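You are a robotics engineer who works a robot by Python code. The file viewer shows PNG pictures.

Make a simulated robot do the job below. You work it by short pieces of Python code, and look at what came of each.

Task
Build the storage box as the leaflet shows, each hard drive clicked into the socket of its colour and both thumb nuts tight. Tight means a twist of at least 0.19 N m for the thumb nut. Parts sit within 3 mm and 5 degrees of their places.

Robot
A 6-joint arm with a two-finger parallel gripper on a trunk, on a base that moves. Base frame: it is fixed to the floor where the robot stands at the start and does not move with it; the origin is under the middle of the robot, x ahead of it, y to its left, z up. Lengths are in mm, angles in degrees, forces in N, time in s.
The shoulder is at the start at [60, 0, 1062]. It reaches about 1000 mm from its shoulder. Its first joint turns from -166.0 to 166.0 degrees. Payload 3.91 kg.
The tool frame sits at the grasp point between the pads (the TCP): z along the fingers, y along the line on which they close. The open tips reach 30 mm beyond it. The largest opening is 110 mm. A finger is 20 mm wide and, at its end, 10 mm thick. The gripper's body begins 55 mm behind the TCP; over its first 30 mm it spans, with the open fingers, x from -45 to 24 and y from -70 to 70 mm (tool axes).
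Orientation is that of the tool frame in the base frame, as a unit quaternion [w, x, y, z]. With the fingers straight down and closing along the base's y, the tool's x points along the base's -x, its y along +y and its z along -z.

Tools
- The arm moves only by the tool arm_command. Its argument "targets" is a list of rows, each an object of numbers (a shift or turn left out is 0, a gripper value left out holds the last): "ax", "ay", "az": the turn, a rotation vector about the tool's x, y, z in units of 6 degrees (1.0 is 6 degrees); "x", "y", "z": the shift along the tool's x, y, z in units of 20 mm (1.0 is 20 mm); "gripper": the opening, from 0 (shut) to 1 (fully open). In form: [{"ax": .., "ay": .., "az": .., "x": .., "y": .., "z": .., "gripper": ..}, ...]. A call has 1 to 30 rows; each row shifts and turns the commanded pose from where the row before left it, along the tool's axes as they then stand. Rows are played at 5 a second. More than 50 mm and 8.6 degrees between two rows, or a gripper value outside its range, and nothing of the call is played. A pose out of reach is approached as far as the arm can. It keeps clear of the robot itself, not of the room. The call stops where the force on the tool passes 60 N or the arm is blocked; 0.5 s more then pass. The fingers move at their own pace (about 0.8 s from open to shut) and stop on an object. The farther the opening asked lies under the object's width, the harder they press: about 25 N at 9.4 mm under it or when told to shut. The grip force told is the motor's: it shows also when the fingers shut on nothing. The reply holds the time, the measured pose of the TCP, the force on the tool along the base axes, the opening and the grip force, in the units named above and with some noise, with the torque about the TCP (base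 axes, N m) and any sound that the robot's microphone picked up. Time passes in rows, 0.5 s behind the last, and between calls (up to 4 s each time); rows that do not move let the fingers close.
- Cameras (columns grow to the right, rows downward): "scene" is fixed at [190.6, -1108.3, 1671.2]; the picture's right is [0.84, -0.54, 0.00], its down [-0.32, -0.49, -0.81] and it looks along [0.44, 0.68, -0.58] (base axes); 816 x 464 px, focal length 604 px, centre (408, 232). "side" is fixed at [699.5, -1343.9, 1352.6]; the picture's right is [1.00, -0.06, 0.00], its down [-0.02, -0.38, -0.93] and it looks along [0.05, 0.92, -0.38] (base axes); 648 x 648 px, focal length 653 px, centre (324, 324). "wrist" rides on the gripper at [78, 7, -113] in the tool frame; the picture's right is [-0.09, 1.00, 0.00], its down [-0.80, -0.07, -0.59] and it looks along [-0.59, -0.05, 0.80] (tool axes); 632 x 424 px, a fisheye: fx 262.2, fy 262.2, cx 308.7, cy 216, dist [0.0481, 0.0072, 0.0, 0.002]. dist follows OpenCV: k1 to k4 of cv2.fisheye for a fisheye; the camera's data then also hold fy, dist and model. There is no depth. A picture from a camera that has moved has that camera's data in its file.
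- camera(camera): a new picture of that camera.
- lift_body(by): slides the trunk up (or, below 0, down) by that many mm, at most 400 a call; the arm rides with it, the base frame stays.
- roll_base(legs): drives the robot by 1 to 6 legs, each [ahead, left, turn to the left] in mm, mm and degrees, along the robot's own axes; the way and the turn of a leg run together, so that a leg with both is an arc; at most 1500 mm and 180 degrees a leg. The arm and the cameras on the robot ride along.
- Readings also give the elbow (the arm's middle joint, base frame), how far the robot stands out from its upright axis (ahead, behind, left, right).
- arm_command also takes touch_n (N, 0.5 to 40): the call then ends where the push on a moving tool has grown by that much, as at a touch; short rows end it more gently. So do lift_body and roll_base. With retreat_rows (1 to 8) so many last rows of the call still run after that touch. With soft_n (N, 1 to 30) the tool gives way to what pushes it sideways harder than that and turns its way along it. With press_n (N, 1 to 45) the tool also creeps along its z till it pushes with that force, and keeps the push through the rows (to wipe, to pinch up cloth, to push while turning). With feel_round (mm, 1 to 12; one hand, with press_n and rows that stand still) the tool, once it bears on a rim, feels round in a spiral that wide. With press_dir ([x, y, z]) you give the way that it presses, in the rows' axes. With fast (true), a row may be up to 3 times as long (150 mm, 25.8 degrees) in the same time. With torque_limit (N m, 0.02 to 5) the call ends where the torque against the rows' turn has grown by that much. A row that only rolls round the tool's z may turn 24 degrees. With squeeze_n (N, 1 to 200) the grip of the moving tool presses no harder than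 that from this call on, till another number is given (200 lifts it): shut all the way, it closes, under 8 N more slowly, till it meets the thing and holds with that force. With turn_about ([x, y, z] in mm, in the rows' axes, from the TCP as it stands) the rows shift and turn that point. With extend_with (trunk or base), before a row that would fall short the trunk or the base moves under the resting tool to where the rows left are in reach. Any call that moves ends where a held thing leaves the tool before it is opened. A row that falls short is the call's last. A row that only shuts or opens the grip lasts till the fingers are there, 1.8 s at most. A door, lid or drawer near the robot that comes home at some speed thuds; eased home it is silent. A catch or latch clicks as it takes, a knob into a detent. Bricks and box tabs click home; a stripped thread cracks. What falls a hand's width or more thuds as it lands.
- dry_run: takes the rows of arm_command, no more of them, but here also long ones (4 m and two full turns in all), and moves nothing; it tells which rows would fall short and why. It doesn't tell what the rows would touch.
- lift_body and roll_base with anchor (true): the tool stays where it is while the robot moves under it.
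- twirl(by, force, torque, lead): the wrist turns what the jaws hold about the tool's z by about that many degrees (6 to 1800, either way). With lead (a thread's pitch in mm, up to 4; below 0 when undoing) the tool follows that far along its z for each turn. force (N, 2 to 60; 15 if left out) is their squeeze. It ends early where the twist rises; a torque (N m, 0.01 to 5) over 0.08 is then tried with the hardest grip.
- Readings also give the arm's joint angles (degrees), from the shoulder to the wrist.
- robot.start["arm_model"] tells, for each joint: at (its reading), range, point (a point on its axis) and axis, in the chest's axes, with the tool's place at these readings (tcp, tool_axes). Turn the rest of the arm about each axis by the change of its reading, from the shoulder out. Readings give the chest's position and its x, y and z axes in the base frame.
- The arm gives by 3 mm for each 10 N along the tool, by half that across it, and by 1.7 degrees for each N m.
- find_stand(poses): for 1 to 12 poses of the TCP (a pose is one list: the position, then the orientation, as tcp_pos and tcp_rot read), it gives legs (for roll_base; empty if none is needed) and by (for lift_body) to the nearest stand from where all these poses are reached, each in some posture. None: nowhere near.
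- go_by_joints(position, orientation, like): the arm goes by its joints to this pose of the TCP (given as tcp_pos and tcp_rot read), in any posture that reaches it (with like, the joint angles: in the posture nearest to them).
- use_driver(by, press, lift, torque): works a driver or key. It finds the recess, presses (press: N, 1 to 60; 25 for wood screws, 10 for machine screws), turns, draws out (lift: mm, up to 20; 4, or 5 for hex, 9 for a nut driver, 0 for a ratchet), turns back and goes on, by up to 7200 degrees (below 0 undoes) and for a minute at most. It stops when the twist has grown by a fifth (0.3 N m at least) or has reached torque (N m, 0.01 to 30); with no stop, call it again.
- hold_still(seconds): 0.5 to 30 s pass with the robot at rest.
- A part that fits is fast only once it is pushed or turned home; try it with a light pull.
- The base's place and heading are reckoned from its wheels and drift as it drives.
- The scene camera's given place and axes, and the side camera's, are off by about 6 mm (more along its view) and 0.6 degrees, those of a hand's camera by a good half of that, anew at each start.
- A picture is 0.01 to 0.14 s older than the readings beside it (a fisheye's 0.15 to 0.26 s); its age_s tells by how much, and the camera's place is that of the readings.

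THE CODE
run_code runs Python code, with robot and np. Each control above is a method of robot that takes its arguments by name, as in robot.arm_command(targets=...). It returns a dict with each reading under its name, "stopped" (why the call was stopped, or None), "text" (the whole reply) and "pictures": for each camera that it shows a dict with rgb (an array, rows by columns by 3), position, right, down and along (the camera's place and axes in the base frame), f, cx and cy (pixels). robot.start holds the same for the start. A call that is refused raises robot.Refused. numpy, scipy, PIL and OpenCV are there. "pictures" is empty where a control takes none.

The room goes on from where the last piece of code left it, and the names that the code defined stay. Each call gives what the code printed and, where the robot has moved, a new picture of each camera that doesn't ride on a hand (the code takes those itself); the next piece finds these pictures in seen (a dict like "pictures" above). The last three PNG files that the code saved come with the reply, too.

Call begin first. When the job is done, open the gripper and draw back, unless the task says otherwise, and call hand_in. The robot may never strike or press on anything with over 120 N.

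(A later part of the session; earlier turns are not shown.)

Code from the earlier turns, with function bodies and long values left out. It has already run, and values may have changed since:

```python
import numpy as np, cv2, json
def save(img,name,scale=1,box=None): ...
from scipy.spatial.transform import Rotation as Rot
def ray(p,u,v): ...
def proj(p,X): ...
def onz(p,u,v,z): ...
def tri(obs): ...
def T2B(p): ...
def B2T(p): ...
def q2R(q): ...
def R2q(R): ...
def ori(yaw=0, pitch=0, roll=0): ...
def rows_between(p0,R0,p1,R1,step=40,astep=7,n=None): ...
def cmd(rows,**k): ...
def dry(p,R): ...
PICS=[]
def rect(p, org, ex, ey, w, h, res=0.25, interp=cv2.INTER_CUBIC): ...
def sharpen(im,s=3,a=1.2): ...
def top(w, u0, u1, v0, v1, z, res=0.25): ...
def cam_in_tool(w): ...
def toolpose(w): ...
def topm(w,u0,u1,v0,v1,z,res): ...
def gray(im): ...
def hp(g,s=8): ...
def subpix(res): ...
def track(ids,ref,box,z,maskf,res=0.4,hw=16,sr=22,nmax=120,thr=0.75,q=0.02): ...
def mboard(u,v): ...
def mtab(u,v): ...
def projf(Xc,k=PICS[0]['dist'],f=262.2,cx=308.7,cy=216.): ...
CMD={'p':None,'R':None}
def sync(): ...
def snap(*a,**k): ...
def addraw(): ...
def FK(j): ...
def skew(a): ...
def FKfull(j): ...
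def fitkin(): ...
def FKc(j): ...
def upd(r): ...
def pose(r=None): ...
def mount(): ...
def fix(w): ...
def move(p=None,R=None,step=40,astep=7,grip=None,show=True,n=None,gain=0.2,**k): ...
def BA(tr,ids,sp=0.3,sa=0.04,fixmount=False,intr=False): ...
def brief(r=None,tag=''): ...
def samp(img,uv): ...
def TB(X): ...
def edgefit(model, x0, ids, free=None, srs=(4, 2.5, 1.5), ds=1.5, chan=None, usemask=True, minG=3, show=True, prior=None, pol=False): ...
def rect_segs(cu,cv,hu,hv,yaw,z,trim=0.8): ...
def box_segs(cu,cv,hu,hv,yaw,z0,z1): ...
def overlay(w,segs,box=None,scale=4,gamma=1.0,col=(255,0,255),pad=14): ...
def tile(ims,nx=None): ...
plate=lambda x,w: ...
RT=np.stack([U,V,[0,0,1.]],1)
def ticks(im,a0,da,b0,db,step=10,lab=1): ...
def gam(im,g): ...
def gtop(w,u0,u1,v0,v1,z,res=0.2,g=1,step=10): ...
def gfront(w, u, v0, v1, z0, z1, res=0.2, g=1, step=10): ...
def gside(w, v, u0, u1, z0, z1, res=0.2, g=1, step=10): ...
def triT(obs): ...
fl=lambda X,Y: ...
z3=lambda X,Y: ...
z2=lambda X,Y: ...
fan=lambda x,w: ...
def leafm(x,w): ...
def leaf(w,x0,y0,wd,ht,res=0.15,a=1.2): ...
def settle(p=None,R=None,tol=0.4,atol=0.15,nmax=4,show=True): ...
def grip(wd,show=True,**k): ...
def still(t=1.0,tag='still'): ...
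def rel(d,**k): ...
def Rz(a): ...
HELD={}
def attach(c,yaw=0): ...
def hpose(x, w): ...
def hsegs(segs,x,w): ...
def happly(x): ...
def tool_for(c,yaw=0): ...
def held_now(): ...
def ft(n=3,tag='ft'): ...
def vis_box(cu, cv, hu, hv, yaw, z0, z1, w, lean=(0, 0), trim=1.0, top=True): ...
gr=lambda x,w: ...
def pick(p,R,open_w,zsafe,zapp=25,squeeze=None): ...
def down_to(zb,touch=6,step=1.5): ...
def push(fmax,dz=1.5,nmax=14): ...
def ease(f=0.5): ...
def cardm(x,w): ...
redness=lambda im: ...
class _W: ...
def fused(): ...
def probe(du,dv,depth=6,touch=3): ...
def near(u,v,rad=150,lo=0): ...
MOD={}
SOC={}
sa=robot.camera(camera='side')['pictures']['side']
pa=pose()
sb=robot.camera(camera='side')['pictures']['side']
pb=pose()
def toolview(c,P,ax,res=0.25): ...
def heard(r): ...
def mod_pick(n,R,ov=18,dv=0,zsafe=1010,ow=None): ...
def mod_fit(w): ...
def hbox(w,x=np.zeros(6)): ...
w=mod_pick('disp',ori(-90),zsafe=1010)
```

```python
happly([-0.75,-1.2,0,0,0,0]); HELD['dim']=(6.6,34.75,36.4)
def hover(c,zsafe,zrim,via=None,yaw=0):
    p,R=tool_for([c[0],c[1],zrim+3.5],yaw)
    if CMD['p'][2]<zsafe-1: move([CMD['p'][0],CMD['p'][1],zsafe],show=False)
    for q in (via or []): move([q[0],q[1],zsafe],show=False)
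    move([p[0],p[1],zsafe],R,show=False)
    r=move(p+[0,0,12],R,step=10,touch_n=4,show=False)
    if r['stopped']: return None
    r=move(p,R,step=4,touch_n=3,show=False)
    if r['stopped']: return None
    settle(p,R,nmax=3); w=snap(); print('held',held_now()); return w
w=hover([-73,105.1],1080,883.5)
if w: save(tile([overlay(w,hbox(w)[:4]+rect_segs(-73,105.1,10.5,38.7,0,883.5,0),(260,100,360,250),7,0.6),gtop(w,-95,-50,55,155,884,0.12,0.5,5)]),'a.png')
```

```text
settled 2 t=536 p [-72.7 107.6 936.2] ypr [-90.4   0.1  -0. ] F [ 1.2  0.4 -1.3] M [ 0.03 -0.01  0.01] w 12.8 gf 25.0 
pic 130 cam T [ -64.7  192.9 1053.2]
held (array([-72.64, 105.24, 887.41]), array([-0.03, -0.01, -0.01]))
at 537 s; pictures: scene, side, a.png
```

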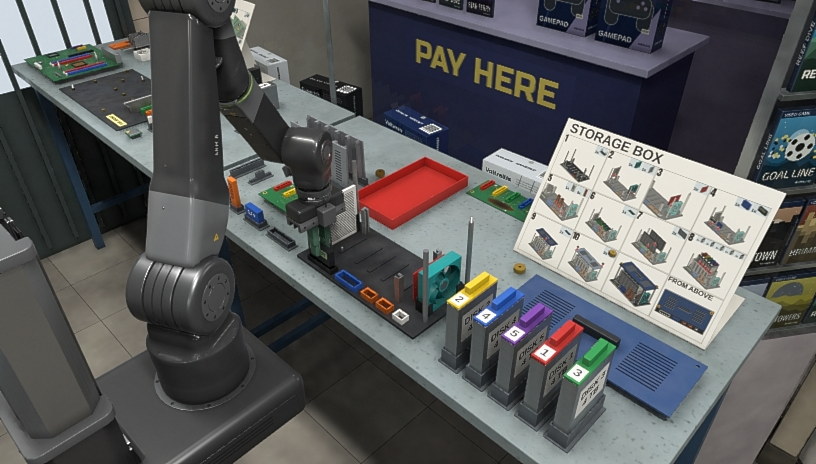

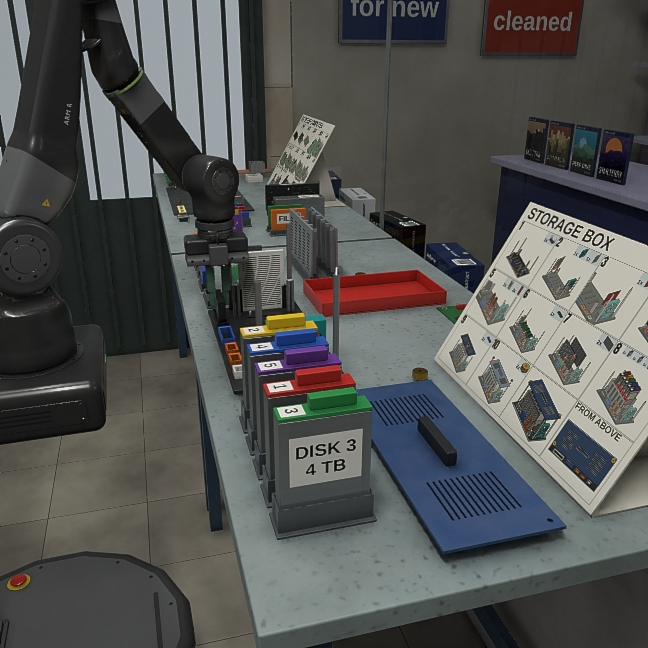

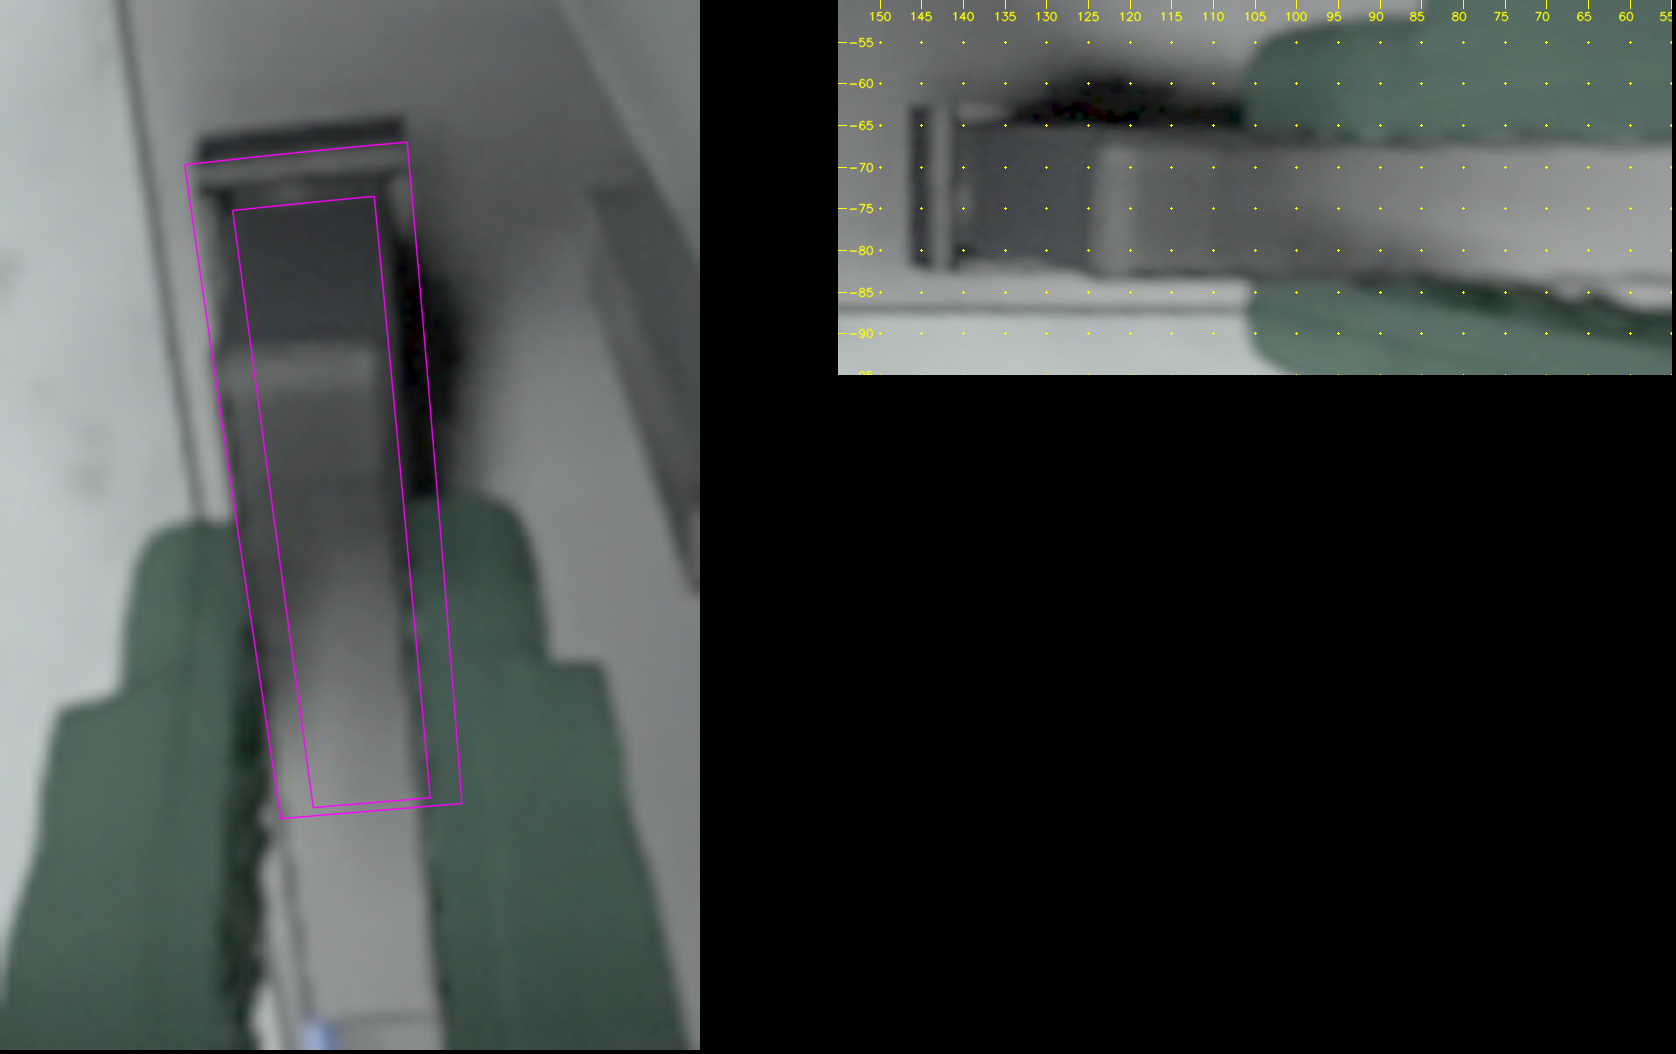

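```python
def step_(d,rv=None):
    p0,R0=CMD['p'].copy(),CMD['R'].copy(); R1=R0 if rv is None else Rot.from_rotvec(np.radians(rv)).as_matrix()@R0
    r=cmd(rows_between(p0,R0,p0+d,R1,n=1)+[{},{},{}]); CMD['p']=p0+d; CMD['R']=R1
    if r['stopped']: sync()
    return r,np.array(r.get('mean force',r['wrist_force']))@RT,np.array(r['torque'])@RT
def insert(zseat,fmax=18,frim=9,zrim=None,dz=1.5,nmax=30,W=0,k=0.18,fdone=None):
    lat=np.zeros(2); snapd=False; fdone=fdone or fmax
    for i in range(nmax):
        r,F,M=step_(np.r_[lat,-dz]); F[2]+=W; c=fused(); h=heard(r); snapd|=bool(h)
        print(' %2d'%i,c.round(1),'F',F.round(1),'M',M.round(2),h or '',r['stopped'] or '')
        lat=np.clip(k*np.sign(F[:2])*np.maximum(abs(F[:2])-0.8,0),-0.7,0.7)
        if r['stopped']: return 'stopped'
        if c[2]<zseat+1.2 and F[2]>fdone: return 'seated'+(' snap' if snapd else '')
        if F[2]>fmax: return 'force'+(' snap' if snapd else '')
        if zrim is not None and c[2]>zrim-1.5 and F[2]>frim: return 'rim'
    return 'steps'
print(insert(872,fmax=20,zrim=883.5,fdone=14))
```

```text
0 [-72.9 105.3 885.8] F [-0.3  0.2 -0.6] M [0. 0. 0.]  
  1 [-73.2 105.1 884.1] F [-0.   0.4 -0.6] M [-0.01  0.01 -0.01]  
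  2 [-73.1 104.1 882.4] F [ 0.3 -0.5 -0.1] M [ 0.01 -0.01 -0.02]  
  3 [-73.3 104.3 880.7] F [-0.1  0.3  0. ] M [-0.04 -0.    0.01]  
  4 [-73.1 104.9 879.4] F [ 0.2 -0.4  0.6] M [ 0.03 -0.03  0.03]  
  5 [-73.2 104.5 877.9] F [ 0.7  0.3 -0.6] M [-0.   -0.01  0.03]  
  6 [-73.9 104.5 876.8] F [ 0.8 -0.6  0.2] M [-0.03 -0.04  0.04]  
  7 [-72.9 105.  874.6] F [ 0.3 -0.1 -0.4] M [-0.01 -0.02 -0.03]  
  8 [-72.6 105.1 874.7] F [ 0.  -3.1  0.6] M [-0.11  0.    0.  ]  
  9 [-72.8 105.1 871.7] F [ 0.3 -0.2 -0.8] M [-0.02  0.01  0.  ]  
 10 [-73.4 104.4 870.4] F [0.7 0.2 0.2] M [-0.01  0.03  0.01] ['heard: snap'] 
 11 [-72.7 104.7 870.6] F [0.5 0.8 4. ] M [-0.   -0.01  0.02]  
 12 [-73.  104.6 870.2] F [0.6 0.8 7.4] M [-0.01  0.03  0.01]  
 13 [-72.7 104.8 870.2] F [0.3 0.3 9.7] M [-0.01  0.05 -0.02]  
 14 [-72.7 104.8 870.1] F [ 0.2  0.9 15.9] M [-0.01  0.04 -0.02]  
seated snap
at 550 s; pictures: scene, side
```

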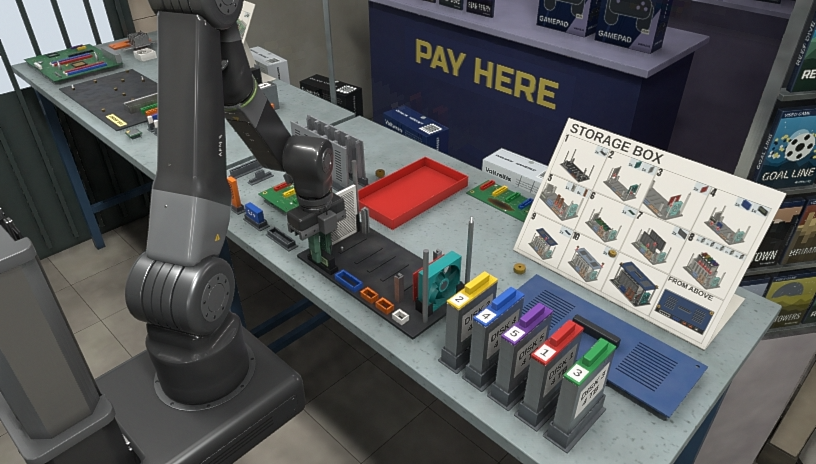

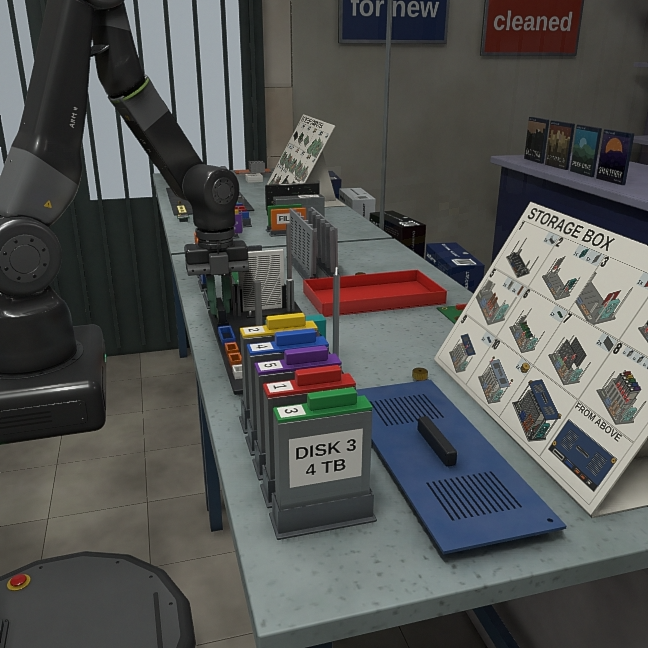

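```python
def release(ow,up=40):
    ease(); grip(ow); sync(); return rel([0,0,up],step=10,touch_n=5,show=False)
release(30); move([CMD['p'][0],CMD['p'][1],1100],show=False); move([-75,350,1100],ori(-90),show=False)
w=mod_pick('blue',ori(-90),zsafe=1000)
if w:
    xh=mod_fit(w); im1=overlay(w,hbox(w),(260,120,360,250),5,0.7)
    if np.abs(xh[:2]).max()<2: happly(xh)
    w=hover([-73,22.1],1100,883.5)
    if w: save(tile([im1,overlay(w,hbox(w)[:4]+rect_segs(-73,22.1,11.7,29.7,0,883.5,0),(260,100,360,230),6,0.7)]),'a.png')
```

```text
eased t=551 p [-73.3 106.7 919.2] ypr [-90.3   0.1  -0. ] F [0.1 0.9 1.1] M [-0.   -0.01  0.01] w 12.8 gf 24.9 
grip t=552 p [-73.5 106.5 918.7] ypr [-90.3   0.2  -0.1] F [0.1 0.4 0.3] M [-0.04 -0.05  0.02] w 29.8 gf 0.0 
settled 1 t=565 p [-74.9 349.6 914.7] ypr [-89.9  -0.3   0.1] F [-0.7  0.4  0.2] M [ 0.01 -0.02 -0.04] w 35.8 gf 0.0 
grip t=567 p [-74.8 349.7 915. ] ypr [-89.9  -0.2   0.1] F [-0.1 -0.2  0.1] M [ 0.   -0.03 -0.04] w 14.8 gf 24.8 
still t=567 p [-74.8 349.7 915. ] ypr [-89.9  -0.2   0.1] F [ 0.1 -0.   0.1] M [-0.03  0.03  0.03] w 14.8 gf 24.9 
pic 132 cam T [ -67.8  434.5 1032.5]
pic 133 cam T [ -68.3  436.5 1078.5]
fit [ 0.9  -0.61  0.    0.    0.    0.  ] n 122 med 0.44
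settled 1 t=584 p [-73.5  21.8 939.4] ypr [-89.8  -0.3   0.1] F [-0.2  0.6 -1.4] M [-0.01  0.01  0.  ] w 14.8 gf 24.8 
pic 134 cam T [ -66.5  106.5 1056.9]
held (array([-72.84,  22.17, 886.96]), array([ 0.11, -0.01, -0.03]))
at 585 s; pictures: scene, side, a.png
```

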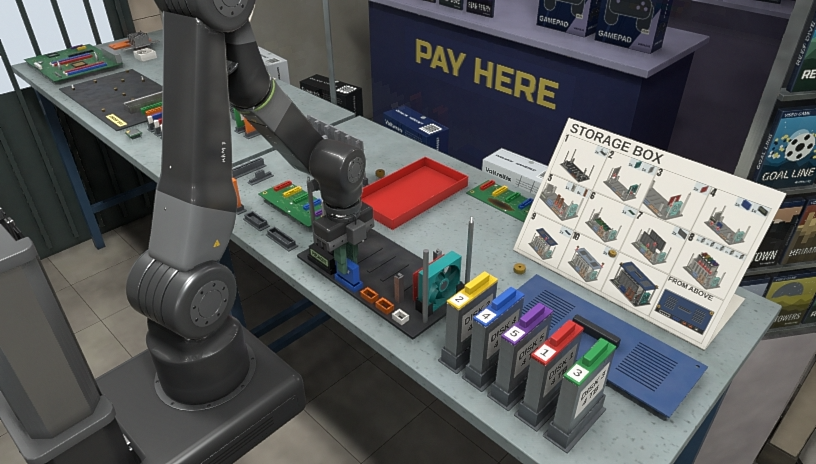

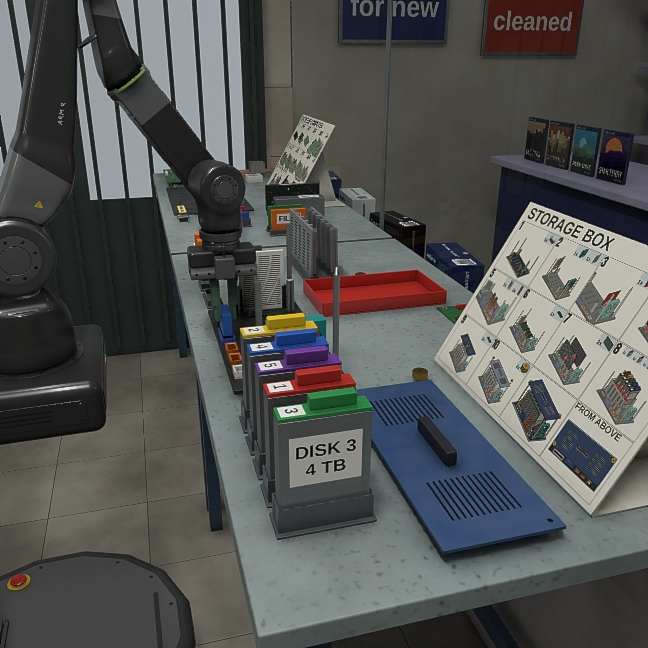

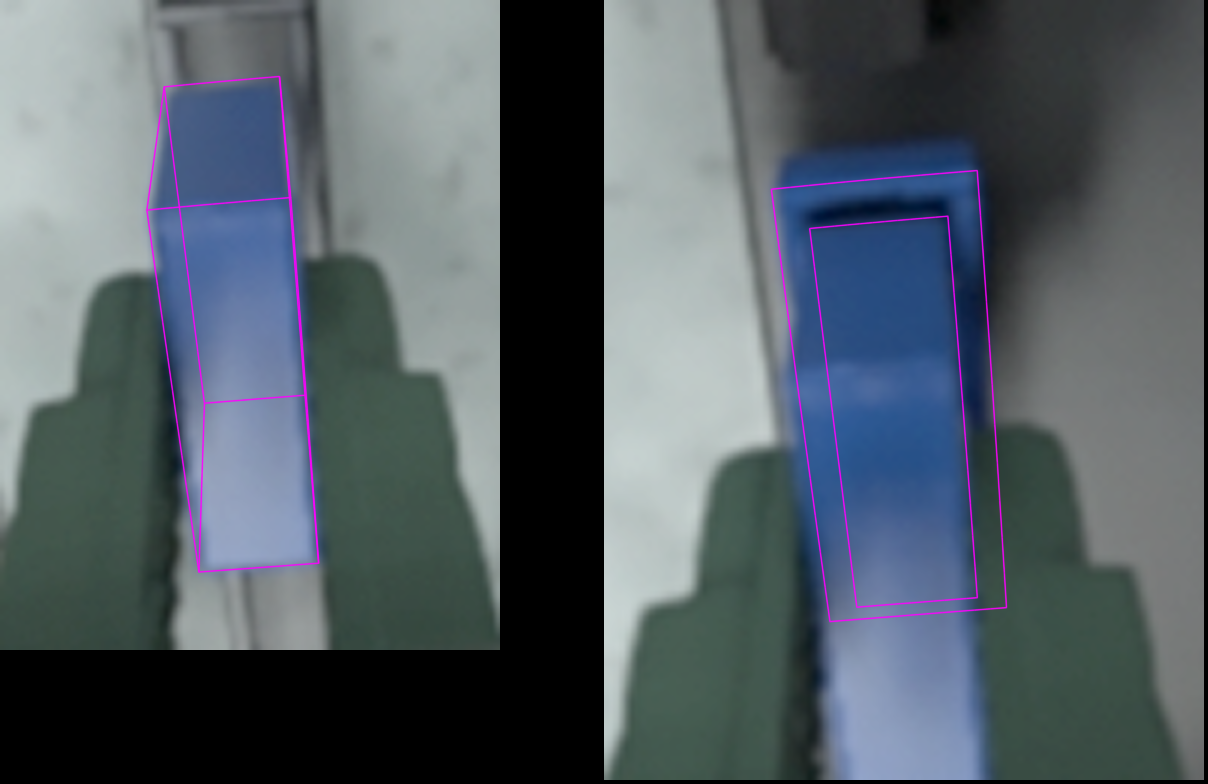

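```python
HELD['c'][1]=0.05
rel([0.6,0,0],gain=0,show=False)
res=insert(871,fmax=20,zrim=883.5,fdone=13); print(res)
```

```text
0 [-73.5  21.5 885.6] F [ 0.3  0.  -0.5] M [ 0.02 -0.01 -0.02]  
  1 [-72.6  21.5 884.9] F [-0.2 -0.2 -0.6] M [-0.03  0.02  0.03]  
  2 [-73.1  22.3 883.3] F [ 0.1 -0.1 -0.5] M [ 0.03  0.04 -0.01]  
  3 [-73.9  21.8 881.2] F [ 0.5  0.5 -0.3] M [-0.    0.03  0.  ]  
  4 [-73.   21.7 880.4] F [0.8 2.3 1.5] M [ 0.07 -0.06  0.01]  
  5 [-73.4  22.2 879. ] F [2.1 0.2 2.7] M [ 0.01 -0.15 -0.01]  
  6 [-73.6  22.  877.7] F [ 2.8 -0.3  2.6] M [-0.02 -0.13 -0.03]  
  7 [-73.   22.  876.7] F [ 0.5 -0.1  4.9] M [-0.   -0.01  0.02]  
  8 [-73.2  21.9 875.9] F [1.  1.3 7.2] M [ 0.06 -0.03  0.01]  
  9 [-72.3  22.4 875.4] F [ 0.1 -0.1  9.5] M [ 0.01  0.07 -0.01]  
 10 [-72.9  22.1 872.3] F [ 0.7 -1.7  7.3] M [-0.08 -0.05 -0.02] ['heard: snap'] 
 11 [-72.7  22.  871.5] F [-0.4 -0.5  8. ] M [-0.02 -0.02  0.  ]  
 12 [-72.7  22.3 871.3] F [ 0.6 -1.9 11.8] M [-0.01  0.03  0.  ]  
 13 [-72.6  22.1 871. ] F [-0.3 -0.3 16.5] M [ 0.03  0.03 -0.01]  
seated snap
at 599 s; pictures: scene, side
```

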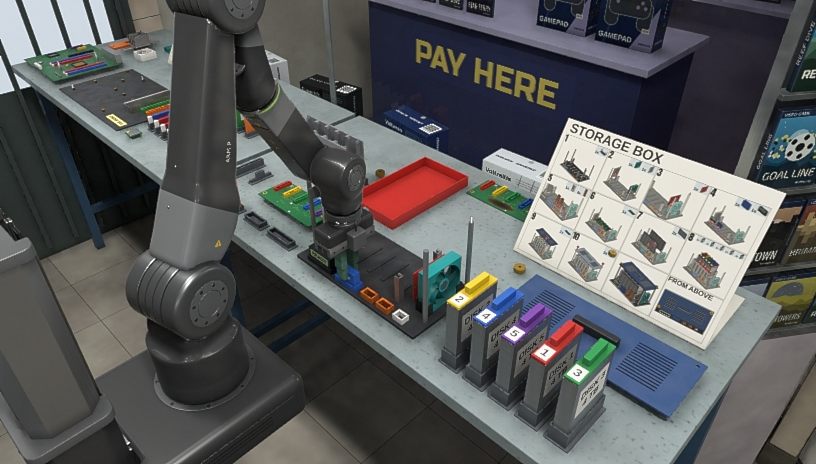

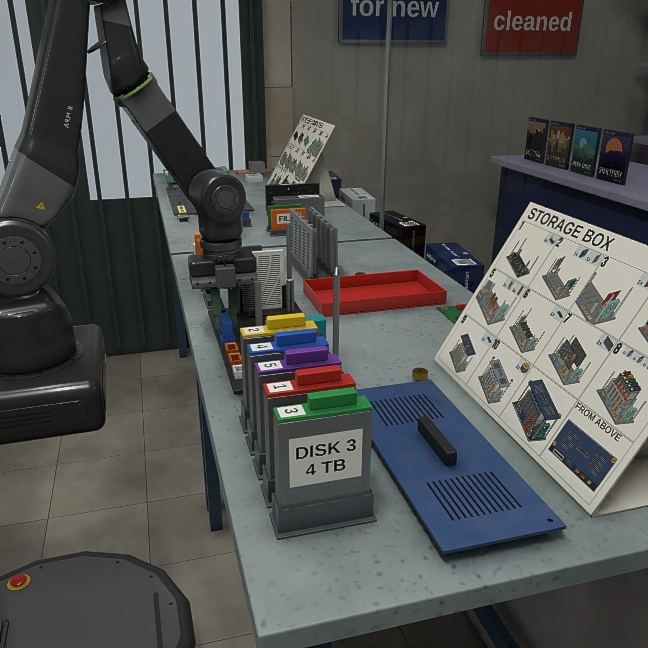

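```python
def mod_fit(w):
    a,b,H=HELD['dim']; d=HELD['R'].T@(mount()[0]-HELD['c']); sb=np.sign(d[1])
    sg=[([-a+1.5,sb*b,0],[a-1.5,sb*b,0]),([-a+1.5,-sb*b,H],[a-1.5,-sb*b,H])]
    return edgefit(lambda x,w:hsegs(sg,x,w),np.zeros(6),[w['id']],free=[1],usemask=False,srs=(2,1.5),ds=0.5)
release(30); move([CMD['p'][0],CMD['p'][1],1100],show=False); move([-75,350,1100],ori(0),show=False); move([-75,550,1060],ori(90,-10),show=False)
w=mod_pick('white',ori(90,-10),zsafe=1000)
if w:
    HELD['c'][1]=0.05
    xh=mod_fit(w); im1=overlay(w,hbox(w),(260,130,360,240),6,1)
    if np.abs(xh[:2]).max()<1.5: happly(xh*0.7)
    move([CMD['p'][0],CMD['p'][1],1030],show=False)
    w=hover([-72.8,-125.8],1100,883.5)
    if w: save(tile([im1,overlay(w,hbox(w)[:4]+rect_segs(-72.8,-125.8,9.7,12.7,0,883.5,0),(260,120,360,230),6,1)]),'a.png')
```

```text
eased t=600 p [-73.7  21.9 923.3] ypr [-89.8  -0.3   0.1] F [0.6 1.9 3.6] M [-0.11 -0.05 -0.08] w 14.8 gf 24.9 
grip t=601 p [-73.6  21.3 923.3] ypr [-89.8  -0.3   0.1] F [0.2 0.6 0.2] M [-0.    0.03  0.02] w 30.0 gf 0.1 
settled 1 t=618 p [-74.6 555.6 915.4] ypr [90.5 -9.7  0.1] F [0.1 0.2 0.2] M [-0.   -0.01 -0.03] w 31.9 gf 0.1 
grip t=620 p [-75.6 555.9 914.9] ypr [90.5 -9.9  0.2] F [ 0.2 -0.1  0.3] M [ 0.    0.   -0.01] w 11.0 gf 24.9 
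still t=621 p [-74.6 555.3 914.9] ypr [90.4 -9.9  0.2] F [-0.1  0.1  0.2] M [ 0.02 -0.01 -0.03] w 11.0 gf 25.0 
pic 136 cam T [ -81.3  491.5 1044.9]
pic 137 cam T [ -80.7  492.7 1089.7]
fit [ 0.   -0.74  0.    0.    0.    0.  ] n 33 med 0.2
settled 2 t=642 p [ -73.4 -120.2  938.6] ypr [90.4 -9.8  0.3] F [-0.1 -0.2  1.6] M [-0.01  0.02 -0.03] w 10.9 gf 25.0 
pic 138 cam T [ -79.1 -184.2 1068.7]
held (array([ -72.8 , -126.01,  886.66]), array([0.16, 0.03, 0.09]))
at 642 s; pictures: scene, side, a.png
```

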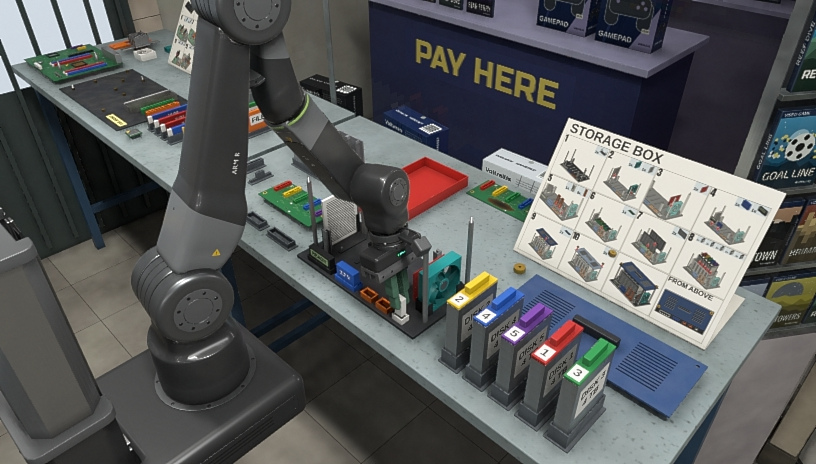

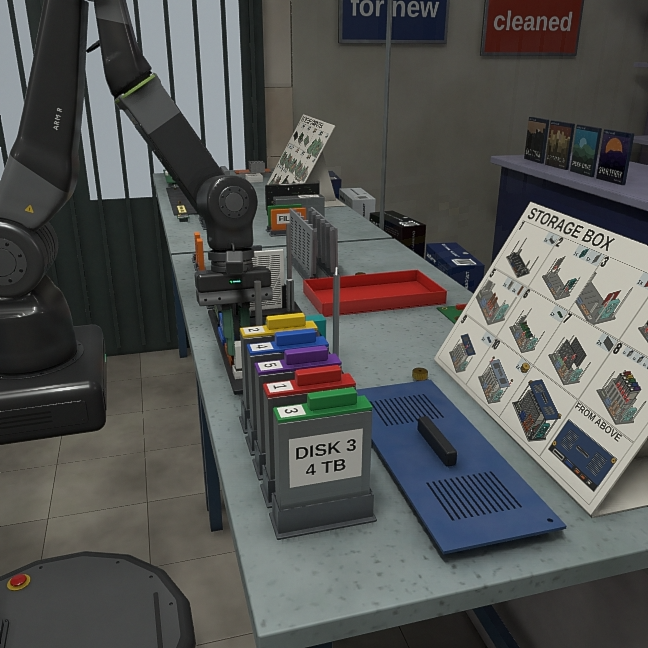

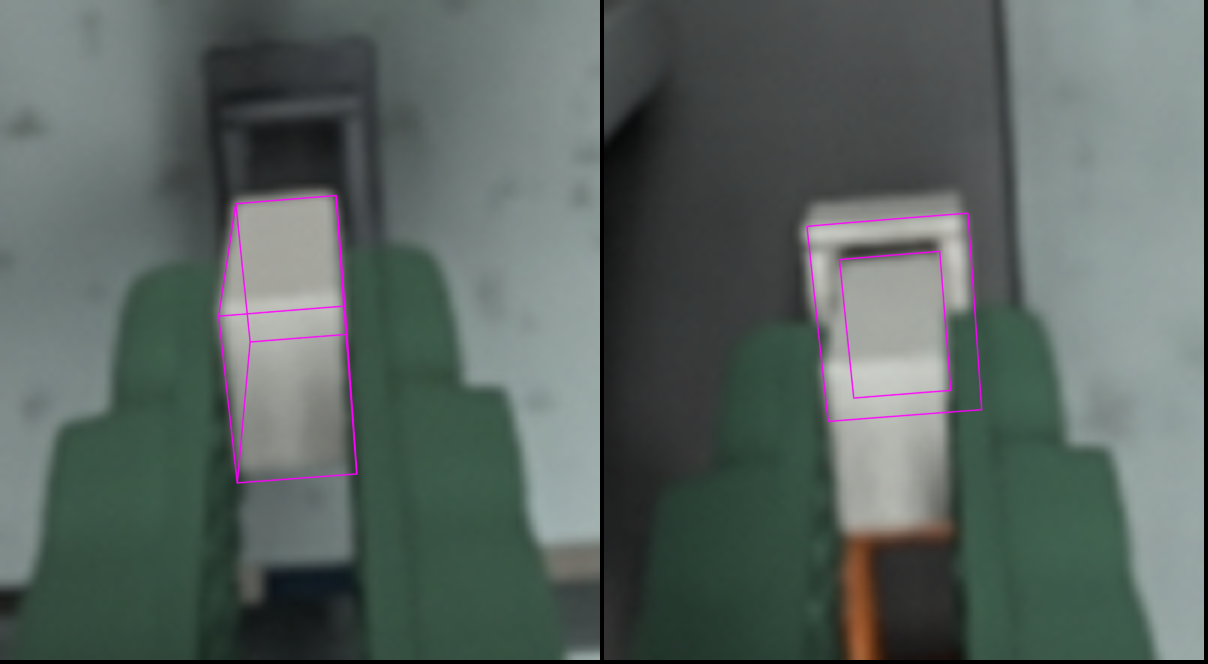

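```python
res=insert(871,fmax=20,zrim=883.5,fdone=13); print(res)
if res=='seated snap':
    release(26); move([CMD['p'][0],CMD['p'][1],1110],show=False); move([-75,430,1110],ori(90),show=False)
    w=mod_pick('or1',ori(90),ov=22,zsafe=1030)
    if w:
        HELD['c'][1]=0.05
        xh=mod_fit(w); im1=overlay(w,hbox(w),(260,100,360,240),5,1)
        if np.abs(xh[:2]).max()<1.5: happly(xh*0.7)
        w=hover([-72.9,-82.8],1110,883.5)
        if w: save(tile([im1,overlay(w,hbox(w)[:4]+rect_segs(-72.9,-82.8,9.7,15.7,0,883.5,0),(260,90,360,200),6,1)]),'a.png')
```

```text
0 [ -73.  -125.7  885.6] F [ 0.   0.  -0.3] M [-0.02  0.02  0.02]  
  1 [ -72.9 -125.3  884.2] F [-0.4  0.  -0.2] M [-0.03 -0.03  0.01]  
  2 [ -73.2 -126.1  882.5] F [ 0.2 -0.2 -0.1] M [0.   0.01 0.02]  
  3 [ -73.5 -126.   880.9] F [-0.7 -0.4 -0.2] M [ 0.02 -0.02  0.  ]  
  4 [ -72.5 -126.1  880. ] F [-0.7  0.3  0.8] M [-0.    0.03  0.01]  
  5 [ -72.8 -125.6  878.5] F [0.6 0.4 3.1] M [ 0.02 -0.04  0.03]  
  6 [ -72.7 -125.4  877.2] F [-0.1 -1.   3.2] M [-0.08  0.02  0.03]  
  7 [ -72.9 -126.   876.6] F [-0.7 -1.4  5.3] M [-0.1   0.   -0.05]  
  8 [ -72.6 -125.6  875.6] F [0.4 0.5 7.8] M [-0.05 -0.02  0.04]  
  9 [ -73.2 -125.6  874.9] F [0.5 0.6 8.9] M [-0.06 -0.07 -0.02]  
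 10 [ -72.7 -125.8  873.6] F [1.3 0.3 8.8] M [-0.   -0.06 -0.01]  
 11 [ -72.6 -125.6  871.9] F [ 0.7 -0.   7.7] M [-0.02 -0.02  0.04] ['heard: snap'] 
 12 [ -72.9 -125.4  870.9] F [-0.  -1.8  9.5] M [-0.15 -0.06  0.  ]  
 13 [ -72.5 -125.5  870.8] F [-1.9 -0.4 12.4] M [-0.09  0.02  0.03]  
 14 [ -72.1 -125.6  870.8] F [-0.7 -2.  17.6] M [-0.19  0.   -0.05]  
seated snap
 eased t=656 p [ -72.8 -119.5  923. ] ypr [ 90.5 -10.    0.3] F [-0.4 -1.7  3.2] M [-0.13 -0.    0.01] w 10.9 gf 24.6 
grip t=658 p [ -73.4 -119.3  921.6] ypr [ 90.4 -10.    0.3] F [-0.1 -0.3  1.1] M [0.01 0.01 0.01] w 25.9 gf 0.1 
settled 1 t=672 p [-75.2 430.1 953.7] ypr [90.  -0.3  0.1] F [ 0.1  0.2 -0.4] M [-0.01 -0.03  0.01] w 32.0 gf 0.1 
grip t=674 p [-75.2 430.1 953.7] ypr [90.1 -0.3  0.1] F [ 0.1 -0.1 -0.1] M [-0.01 -0.01  0.01] w 10.9 gf 25.0 
still t=674 p [-75.2 430.1 953.7] ypr [90.1 -0.3  0.1] F [ 0.1 -0.  -0.3] M [-0.02  0.01  0.03] w 10.9 gf 25.0 
pic 140 cam T [ -82.1  345.6 1071.2]
pic 141 cam T [ -81.7  346.2 1116.1]
fit [0.   0.49 0.   0.   0.   0.  ] n 25 med 0.0
settled 2 t=690 p [-72.7 -83.4 978.5] ypr [90.1 -0.3  0.1] F [ 0.3 -0.4 -0.1] M [-0.   -0.01  0.  ] w 10.8 gf 24.7 
pic 142 cam T [ -79.8 -167.9 1096.1]
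held (array([-72.85, -83.06, 887.56]), array([-0.01, -0.08,  0.  ]))
at 691 s; pictures: scene, side, a.png
```

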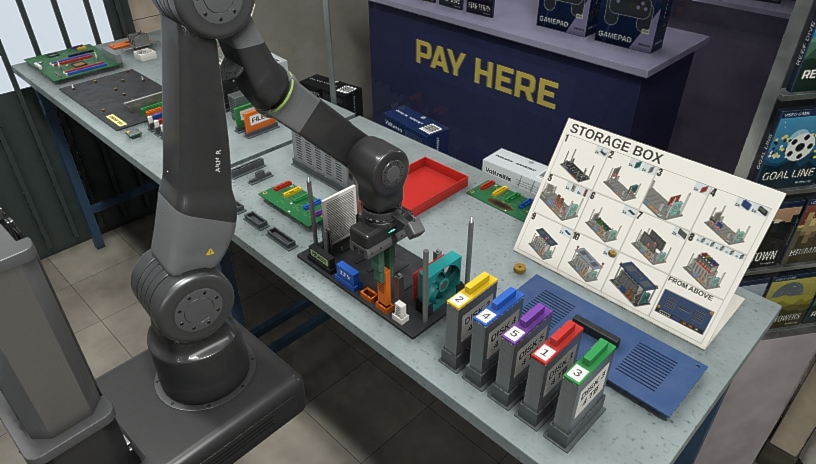

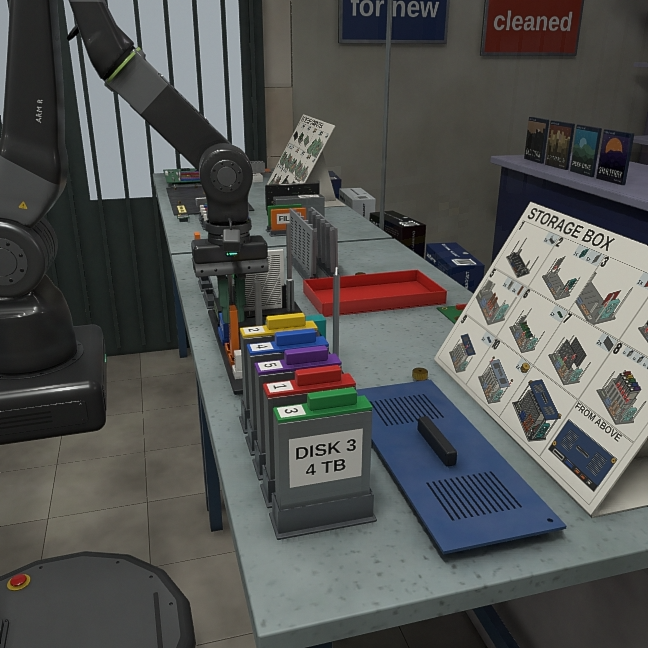

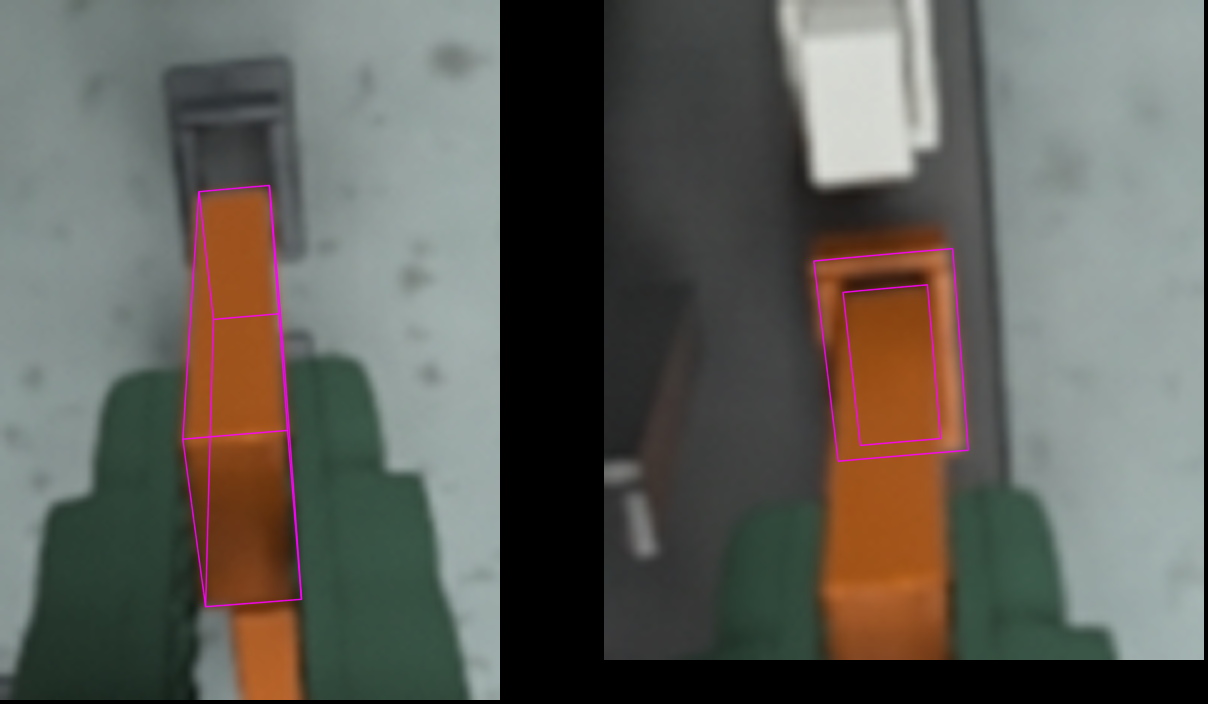

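```python
res=insert(871,fmax=20,zrim=883.5,fdone=13); print(res)
if res=='seated snap':
    release(26); move([CMD['p'][0],CMD['p'][1],1110],show=False); move([-75,200,1110],ori(0),show=False); move([-75,490,1110],ori(-90),show=False)
    w=mod_pick('or2',ori(-90),ov=22,zsafe=1030)
    if w:
        HELD['c'][1]=0.05
        xh=mod_fit(w); im1=overlay(w,hbox(w),(260,100,360,240),5,1)
        if np.abs(xh[:2]).max()<1.5: happly(xh*0.7)
        w=hover([-72.9,-39.9],1110,883.5)
        if w: save(tile([im1,overlay(w,hbox(w)[:4]+rect_segs(-72.9,-39.9,9.7,15.7,0,883.5,0),(260,90,360,200),6,1)]),'a.png')
```

```text
0 [-74.  -82.4 885.7] F [-0.1 -0.  -0.3] M [-0.03 -0.03 -0.02]  
  1 [-72.6 -82.6 884.2] F [-0.1  0.1 -0.2] M [-0.03  0.01 -0.01]  
  2 [-72.9 -83.7 882.9] F [-0.1 -0.2 -0.2] M [ 0.01 -0.02  0.  ]  
  3 [-73.  -83.8 881.6] F [ 0.2 -0.4 -0.4] M [0.02 0.01 0.03]  
  4 [-73.  -83.  880.1] F [0.7 1.2 1. ] M [ 0.16 -0.08  0.  ]  
  5 [-73.2 -82.9 879.6] F [ 0.7 -0.2  1.7] M [-0.08 -0.12 -0.01]  
  6 [-72.7 -83.1 877.8] F [-0.4  0.2  3.9] M [ 0.01  0.05 -0.03]  
  7 [-72.4 -83.2 877. ] F [ 0.5 -1.   4.7] M [-0.08 -0.01  0.01]  
  8 [-72.9 -82.8 875.7] F [-0.   0.2  5.9] M [-0.04 -0.04  0.02]  
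  9 [-73.  -83.4 875.4] F [0.9 0.1 7.8] M [ 0.01 -0.05  0.03]  
 10 [-72.9 -83.2 874.4] F [-0.1 -0.8 10.1] M [-0.05 -0.03  0.03]  
 11 [-72.5 -83.2 871.8] F [ 0.6 -1.2  7.5] M [-0.07 -0.03 -0.01] ['heard: snap'] 
 12 [-72.5 -83.4 870.5] F [ 0.2  1.6 12. ] M [0.07 0.   0.  ]  
 13 [-72.6 -83.2 870.4] F [-0.8  0.7 15.4] M [0.01 0.08 0.03]  
seated snap
 eased t=704 p [-72.  -83.4 962.1] ypr [90.1 -0.3  0.2] F [-0.8  0.6  1.3] M [0.   0.05 0.  ] w 10.8 gf 25.1 
grip t=706 p [-71.8 -83.4 961.2] ypr [90.1 -0.3  0.4] F [-0.6  0.   0.2] M [-0.05 -0.02  0.  ] w 25.8 gf 0.1 
settled 1 t=721 p [-74.9 489.8 952.6] ypr [-90.    0.1  -0.1] F [0.2 0.6 0.2] M [-0.03 -0.    0.  ] w 32.3 gf 0.0 
grip t=723 p [-75.2 490.1 953.3] ypr [-89.9  -0.2   0.3] F [ 0.1 -0.1 -0.1] M [0.01 0.05 0.01] w 10.9 gf 24.8 
still t=724 p [-75.2 490.1 953.3] ypr [-89.9  -0.2   0.3] F [ 0.3 -0.2  0.1] M [-0.01 -0.04 -0.01] w 10.9 gf 25.4 
pic 144 cam T [ -68.4  574.8 1070.7]
pic 145 cam T [ -68.7  574.5 1115.2]
fit [ 0.   -0.36  0.    0.    0.    0.  ] n 35 med 0.15
settled 2 t=740 p [-74.3 -38.8 977.1] ypr [-89.8  -0.1   0.1] F [-0.1 -0.4 -0.3] M [ 0.03 -0.01 -0.02] w 10.8 gf 25.0 
pic 146 cam T [ -66.8   46.1 1094.9]
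held (array([-73.03, -39.15, 886.9 ]), array([-0.03,  0.03,  0.17]))
at 741 s; pictures: scene, side, a.png
```

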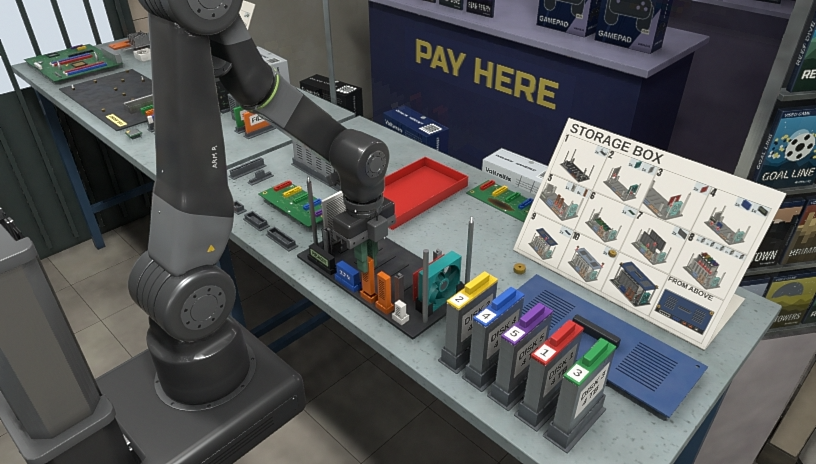

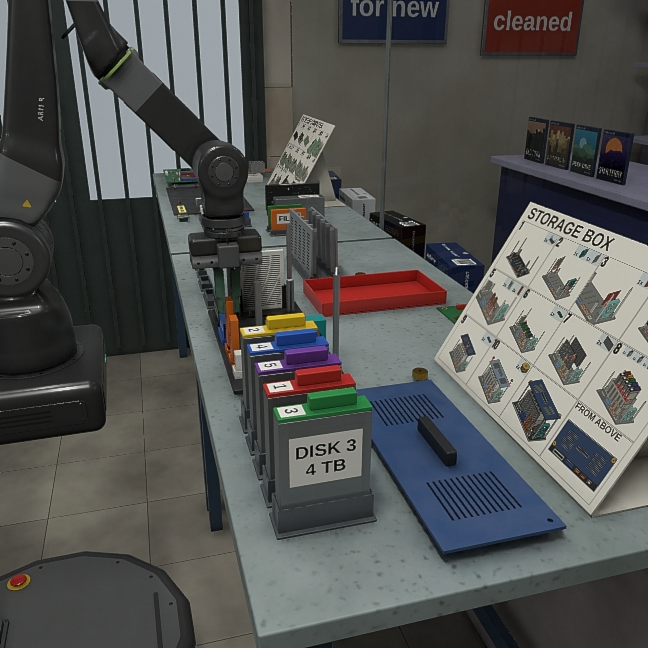

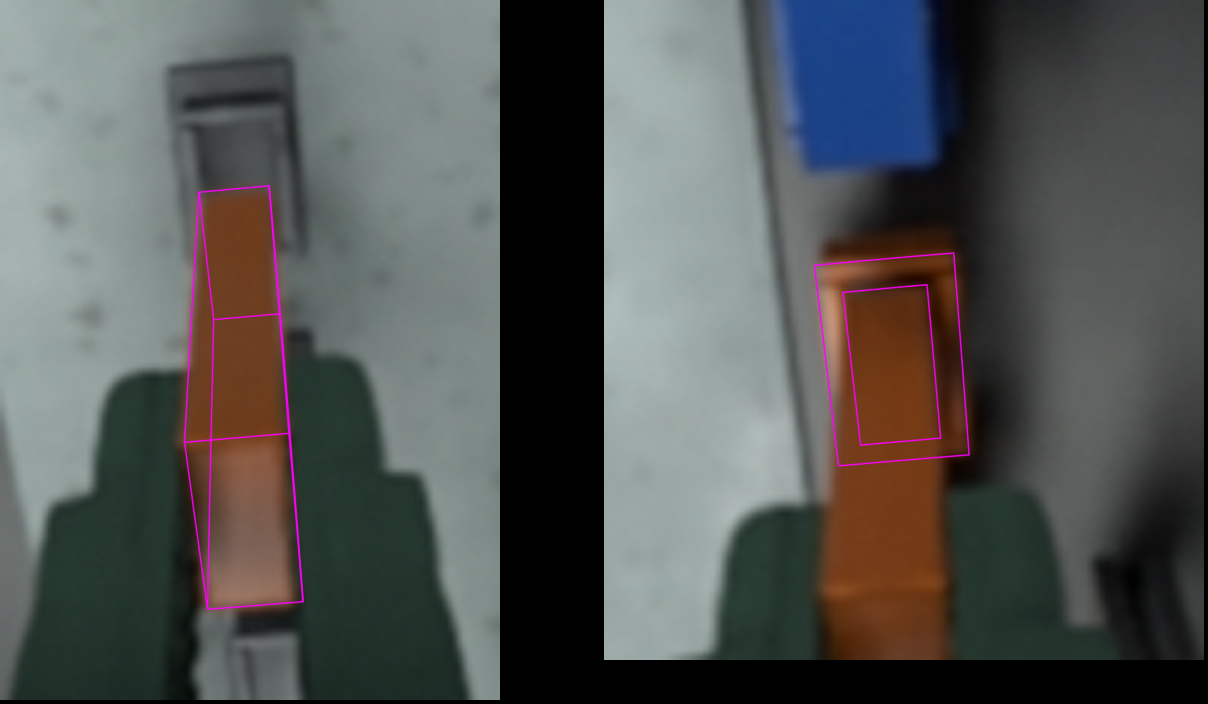

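```python
rel([0.4,-0.5,0],gain=0,show=False)
res=insert(871,fmax=20,zrim=883.5,fdone=13); print(res)
if res=='seated snap':
    release(26); move([CMD['p'][0],CMD['p'][1],1110],show=False,grip=110); move([-60,200,1110],ori(0),show=False)
    move([-60,330,1030],ori(0),show=False); move([-45,330,940],ori(0,35)); wa=snap()
    save(gam(wa['rgb'],0.7)[::-1,::-1],'a.png',4,(130,170,510,424))
    move([-45,330,1030],ori(0),show=False)
    save(gtop(18,-30,90,230,450,880,0.16,1),'b.png')
    save(tile([gtop(i,-30,0,98,125,883.5,0.08,1,5) for i in (70,67,68,62)]+[gtop(i,7,37,-85,-58,883.5,0.08,1,5) for i in (69,66,65,62)],4),'c.png')
```

```text
0 [-74.1 -40.2 885.3] F [ 0.1  0.3 -0.5] M [-0.04 -0.02  0.01]  
  1 [-73.5 -40.6 884.3] F [-0.   0.2 -0.6] M [-0.02  0.    0.03]  
  2 [-73.9 -39.5 882.8] F [-0.2 -0.  -0.5] M [0.   0.01 0.03]  
  3 [-74.3 -40.7 881.5] F [-0.4  0.2 -0.8] M [ 0.    0.   -0.04]  
  4 [-73.4 -39.8 880.5] F [ 1.2 -0.4  0.4] M [-0.03 -0.12 -0.01]  
  5 [-73.6 -40.1 879.5] F [0.1 0.  1.2] M [ 0.01  0.01 -0.03]  
  6 [-73.5 -39.9 878. ] F [ 0.1 -1.4  2.4] M [-0.07 -0.03  0.03]  
  7 [-73.7 -39.5 876.9] F [ 0.8 -1.3  3.1] M [-0.12 -0.05  0.01]  
  8 [-73.1 -39.8 876. ] F [ 0.9 -1.4  6. ] M [-0.13 -0.09  0.  ]  
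  9 [-73. -40. 875.] F [-0.2 -0.7  7.8] M [-0.09  0.02  0.01]  
 10 [-73.2 -40.  874.5] F [ 1.4 -0.5  9.4] M [-0.04 -0.09  0.01]  
 11 [-73.  -39.6 872.3] F [0.1 0.2 8. ] M [-0.05 -0.03  0.05]  
 12 [-72.7 -40.4 871. ] F [0.5 0.7 7.5] M [ 0.06 -0.02 -0.03] ['heard: snap'] 
 13 [-72.9 -40.5 870.5] F [ 1.3  0.4 11.6] M [ 0.02 -0.11 -0.01]  
 14 [-73.2 -40.3 870.4] F [ 1.3 -0.2 15.6] M [ 0.04 -0.06 -0.04]  
seated snap
 eased t=757 p [-74.3 -39.4 961.4] ypr [-89.8  -0.1   0.4] F [ 1.1 -0.2  1.5] M [-0.05 -0.16  0.02] w 10.8 gf 25.2 
grip t=758 p [-74.3 -39.7 960.8] ypr [-89.9  -0.5   0.1] F [0.8 0.3 0.4] M [ 0.03 -0.01  0.  ] w 26.0 gf 0.0 
 t=768 p [-45.  331.1 938.1] ypr [ 0.3 35.1 -0.3] F [0.6 0.2 0.2] M [ 0.03 -0.02  0.01] w 109.6 gf 0.1 
pic 147 cam T [-181.5  339.5  984.9]
at 770 s; pictures: scene, side, a.png, b.png, c.png
```

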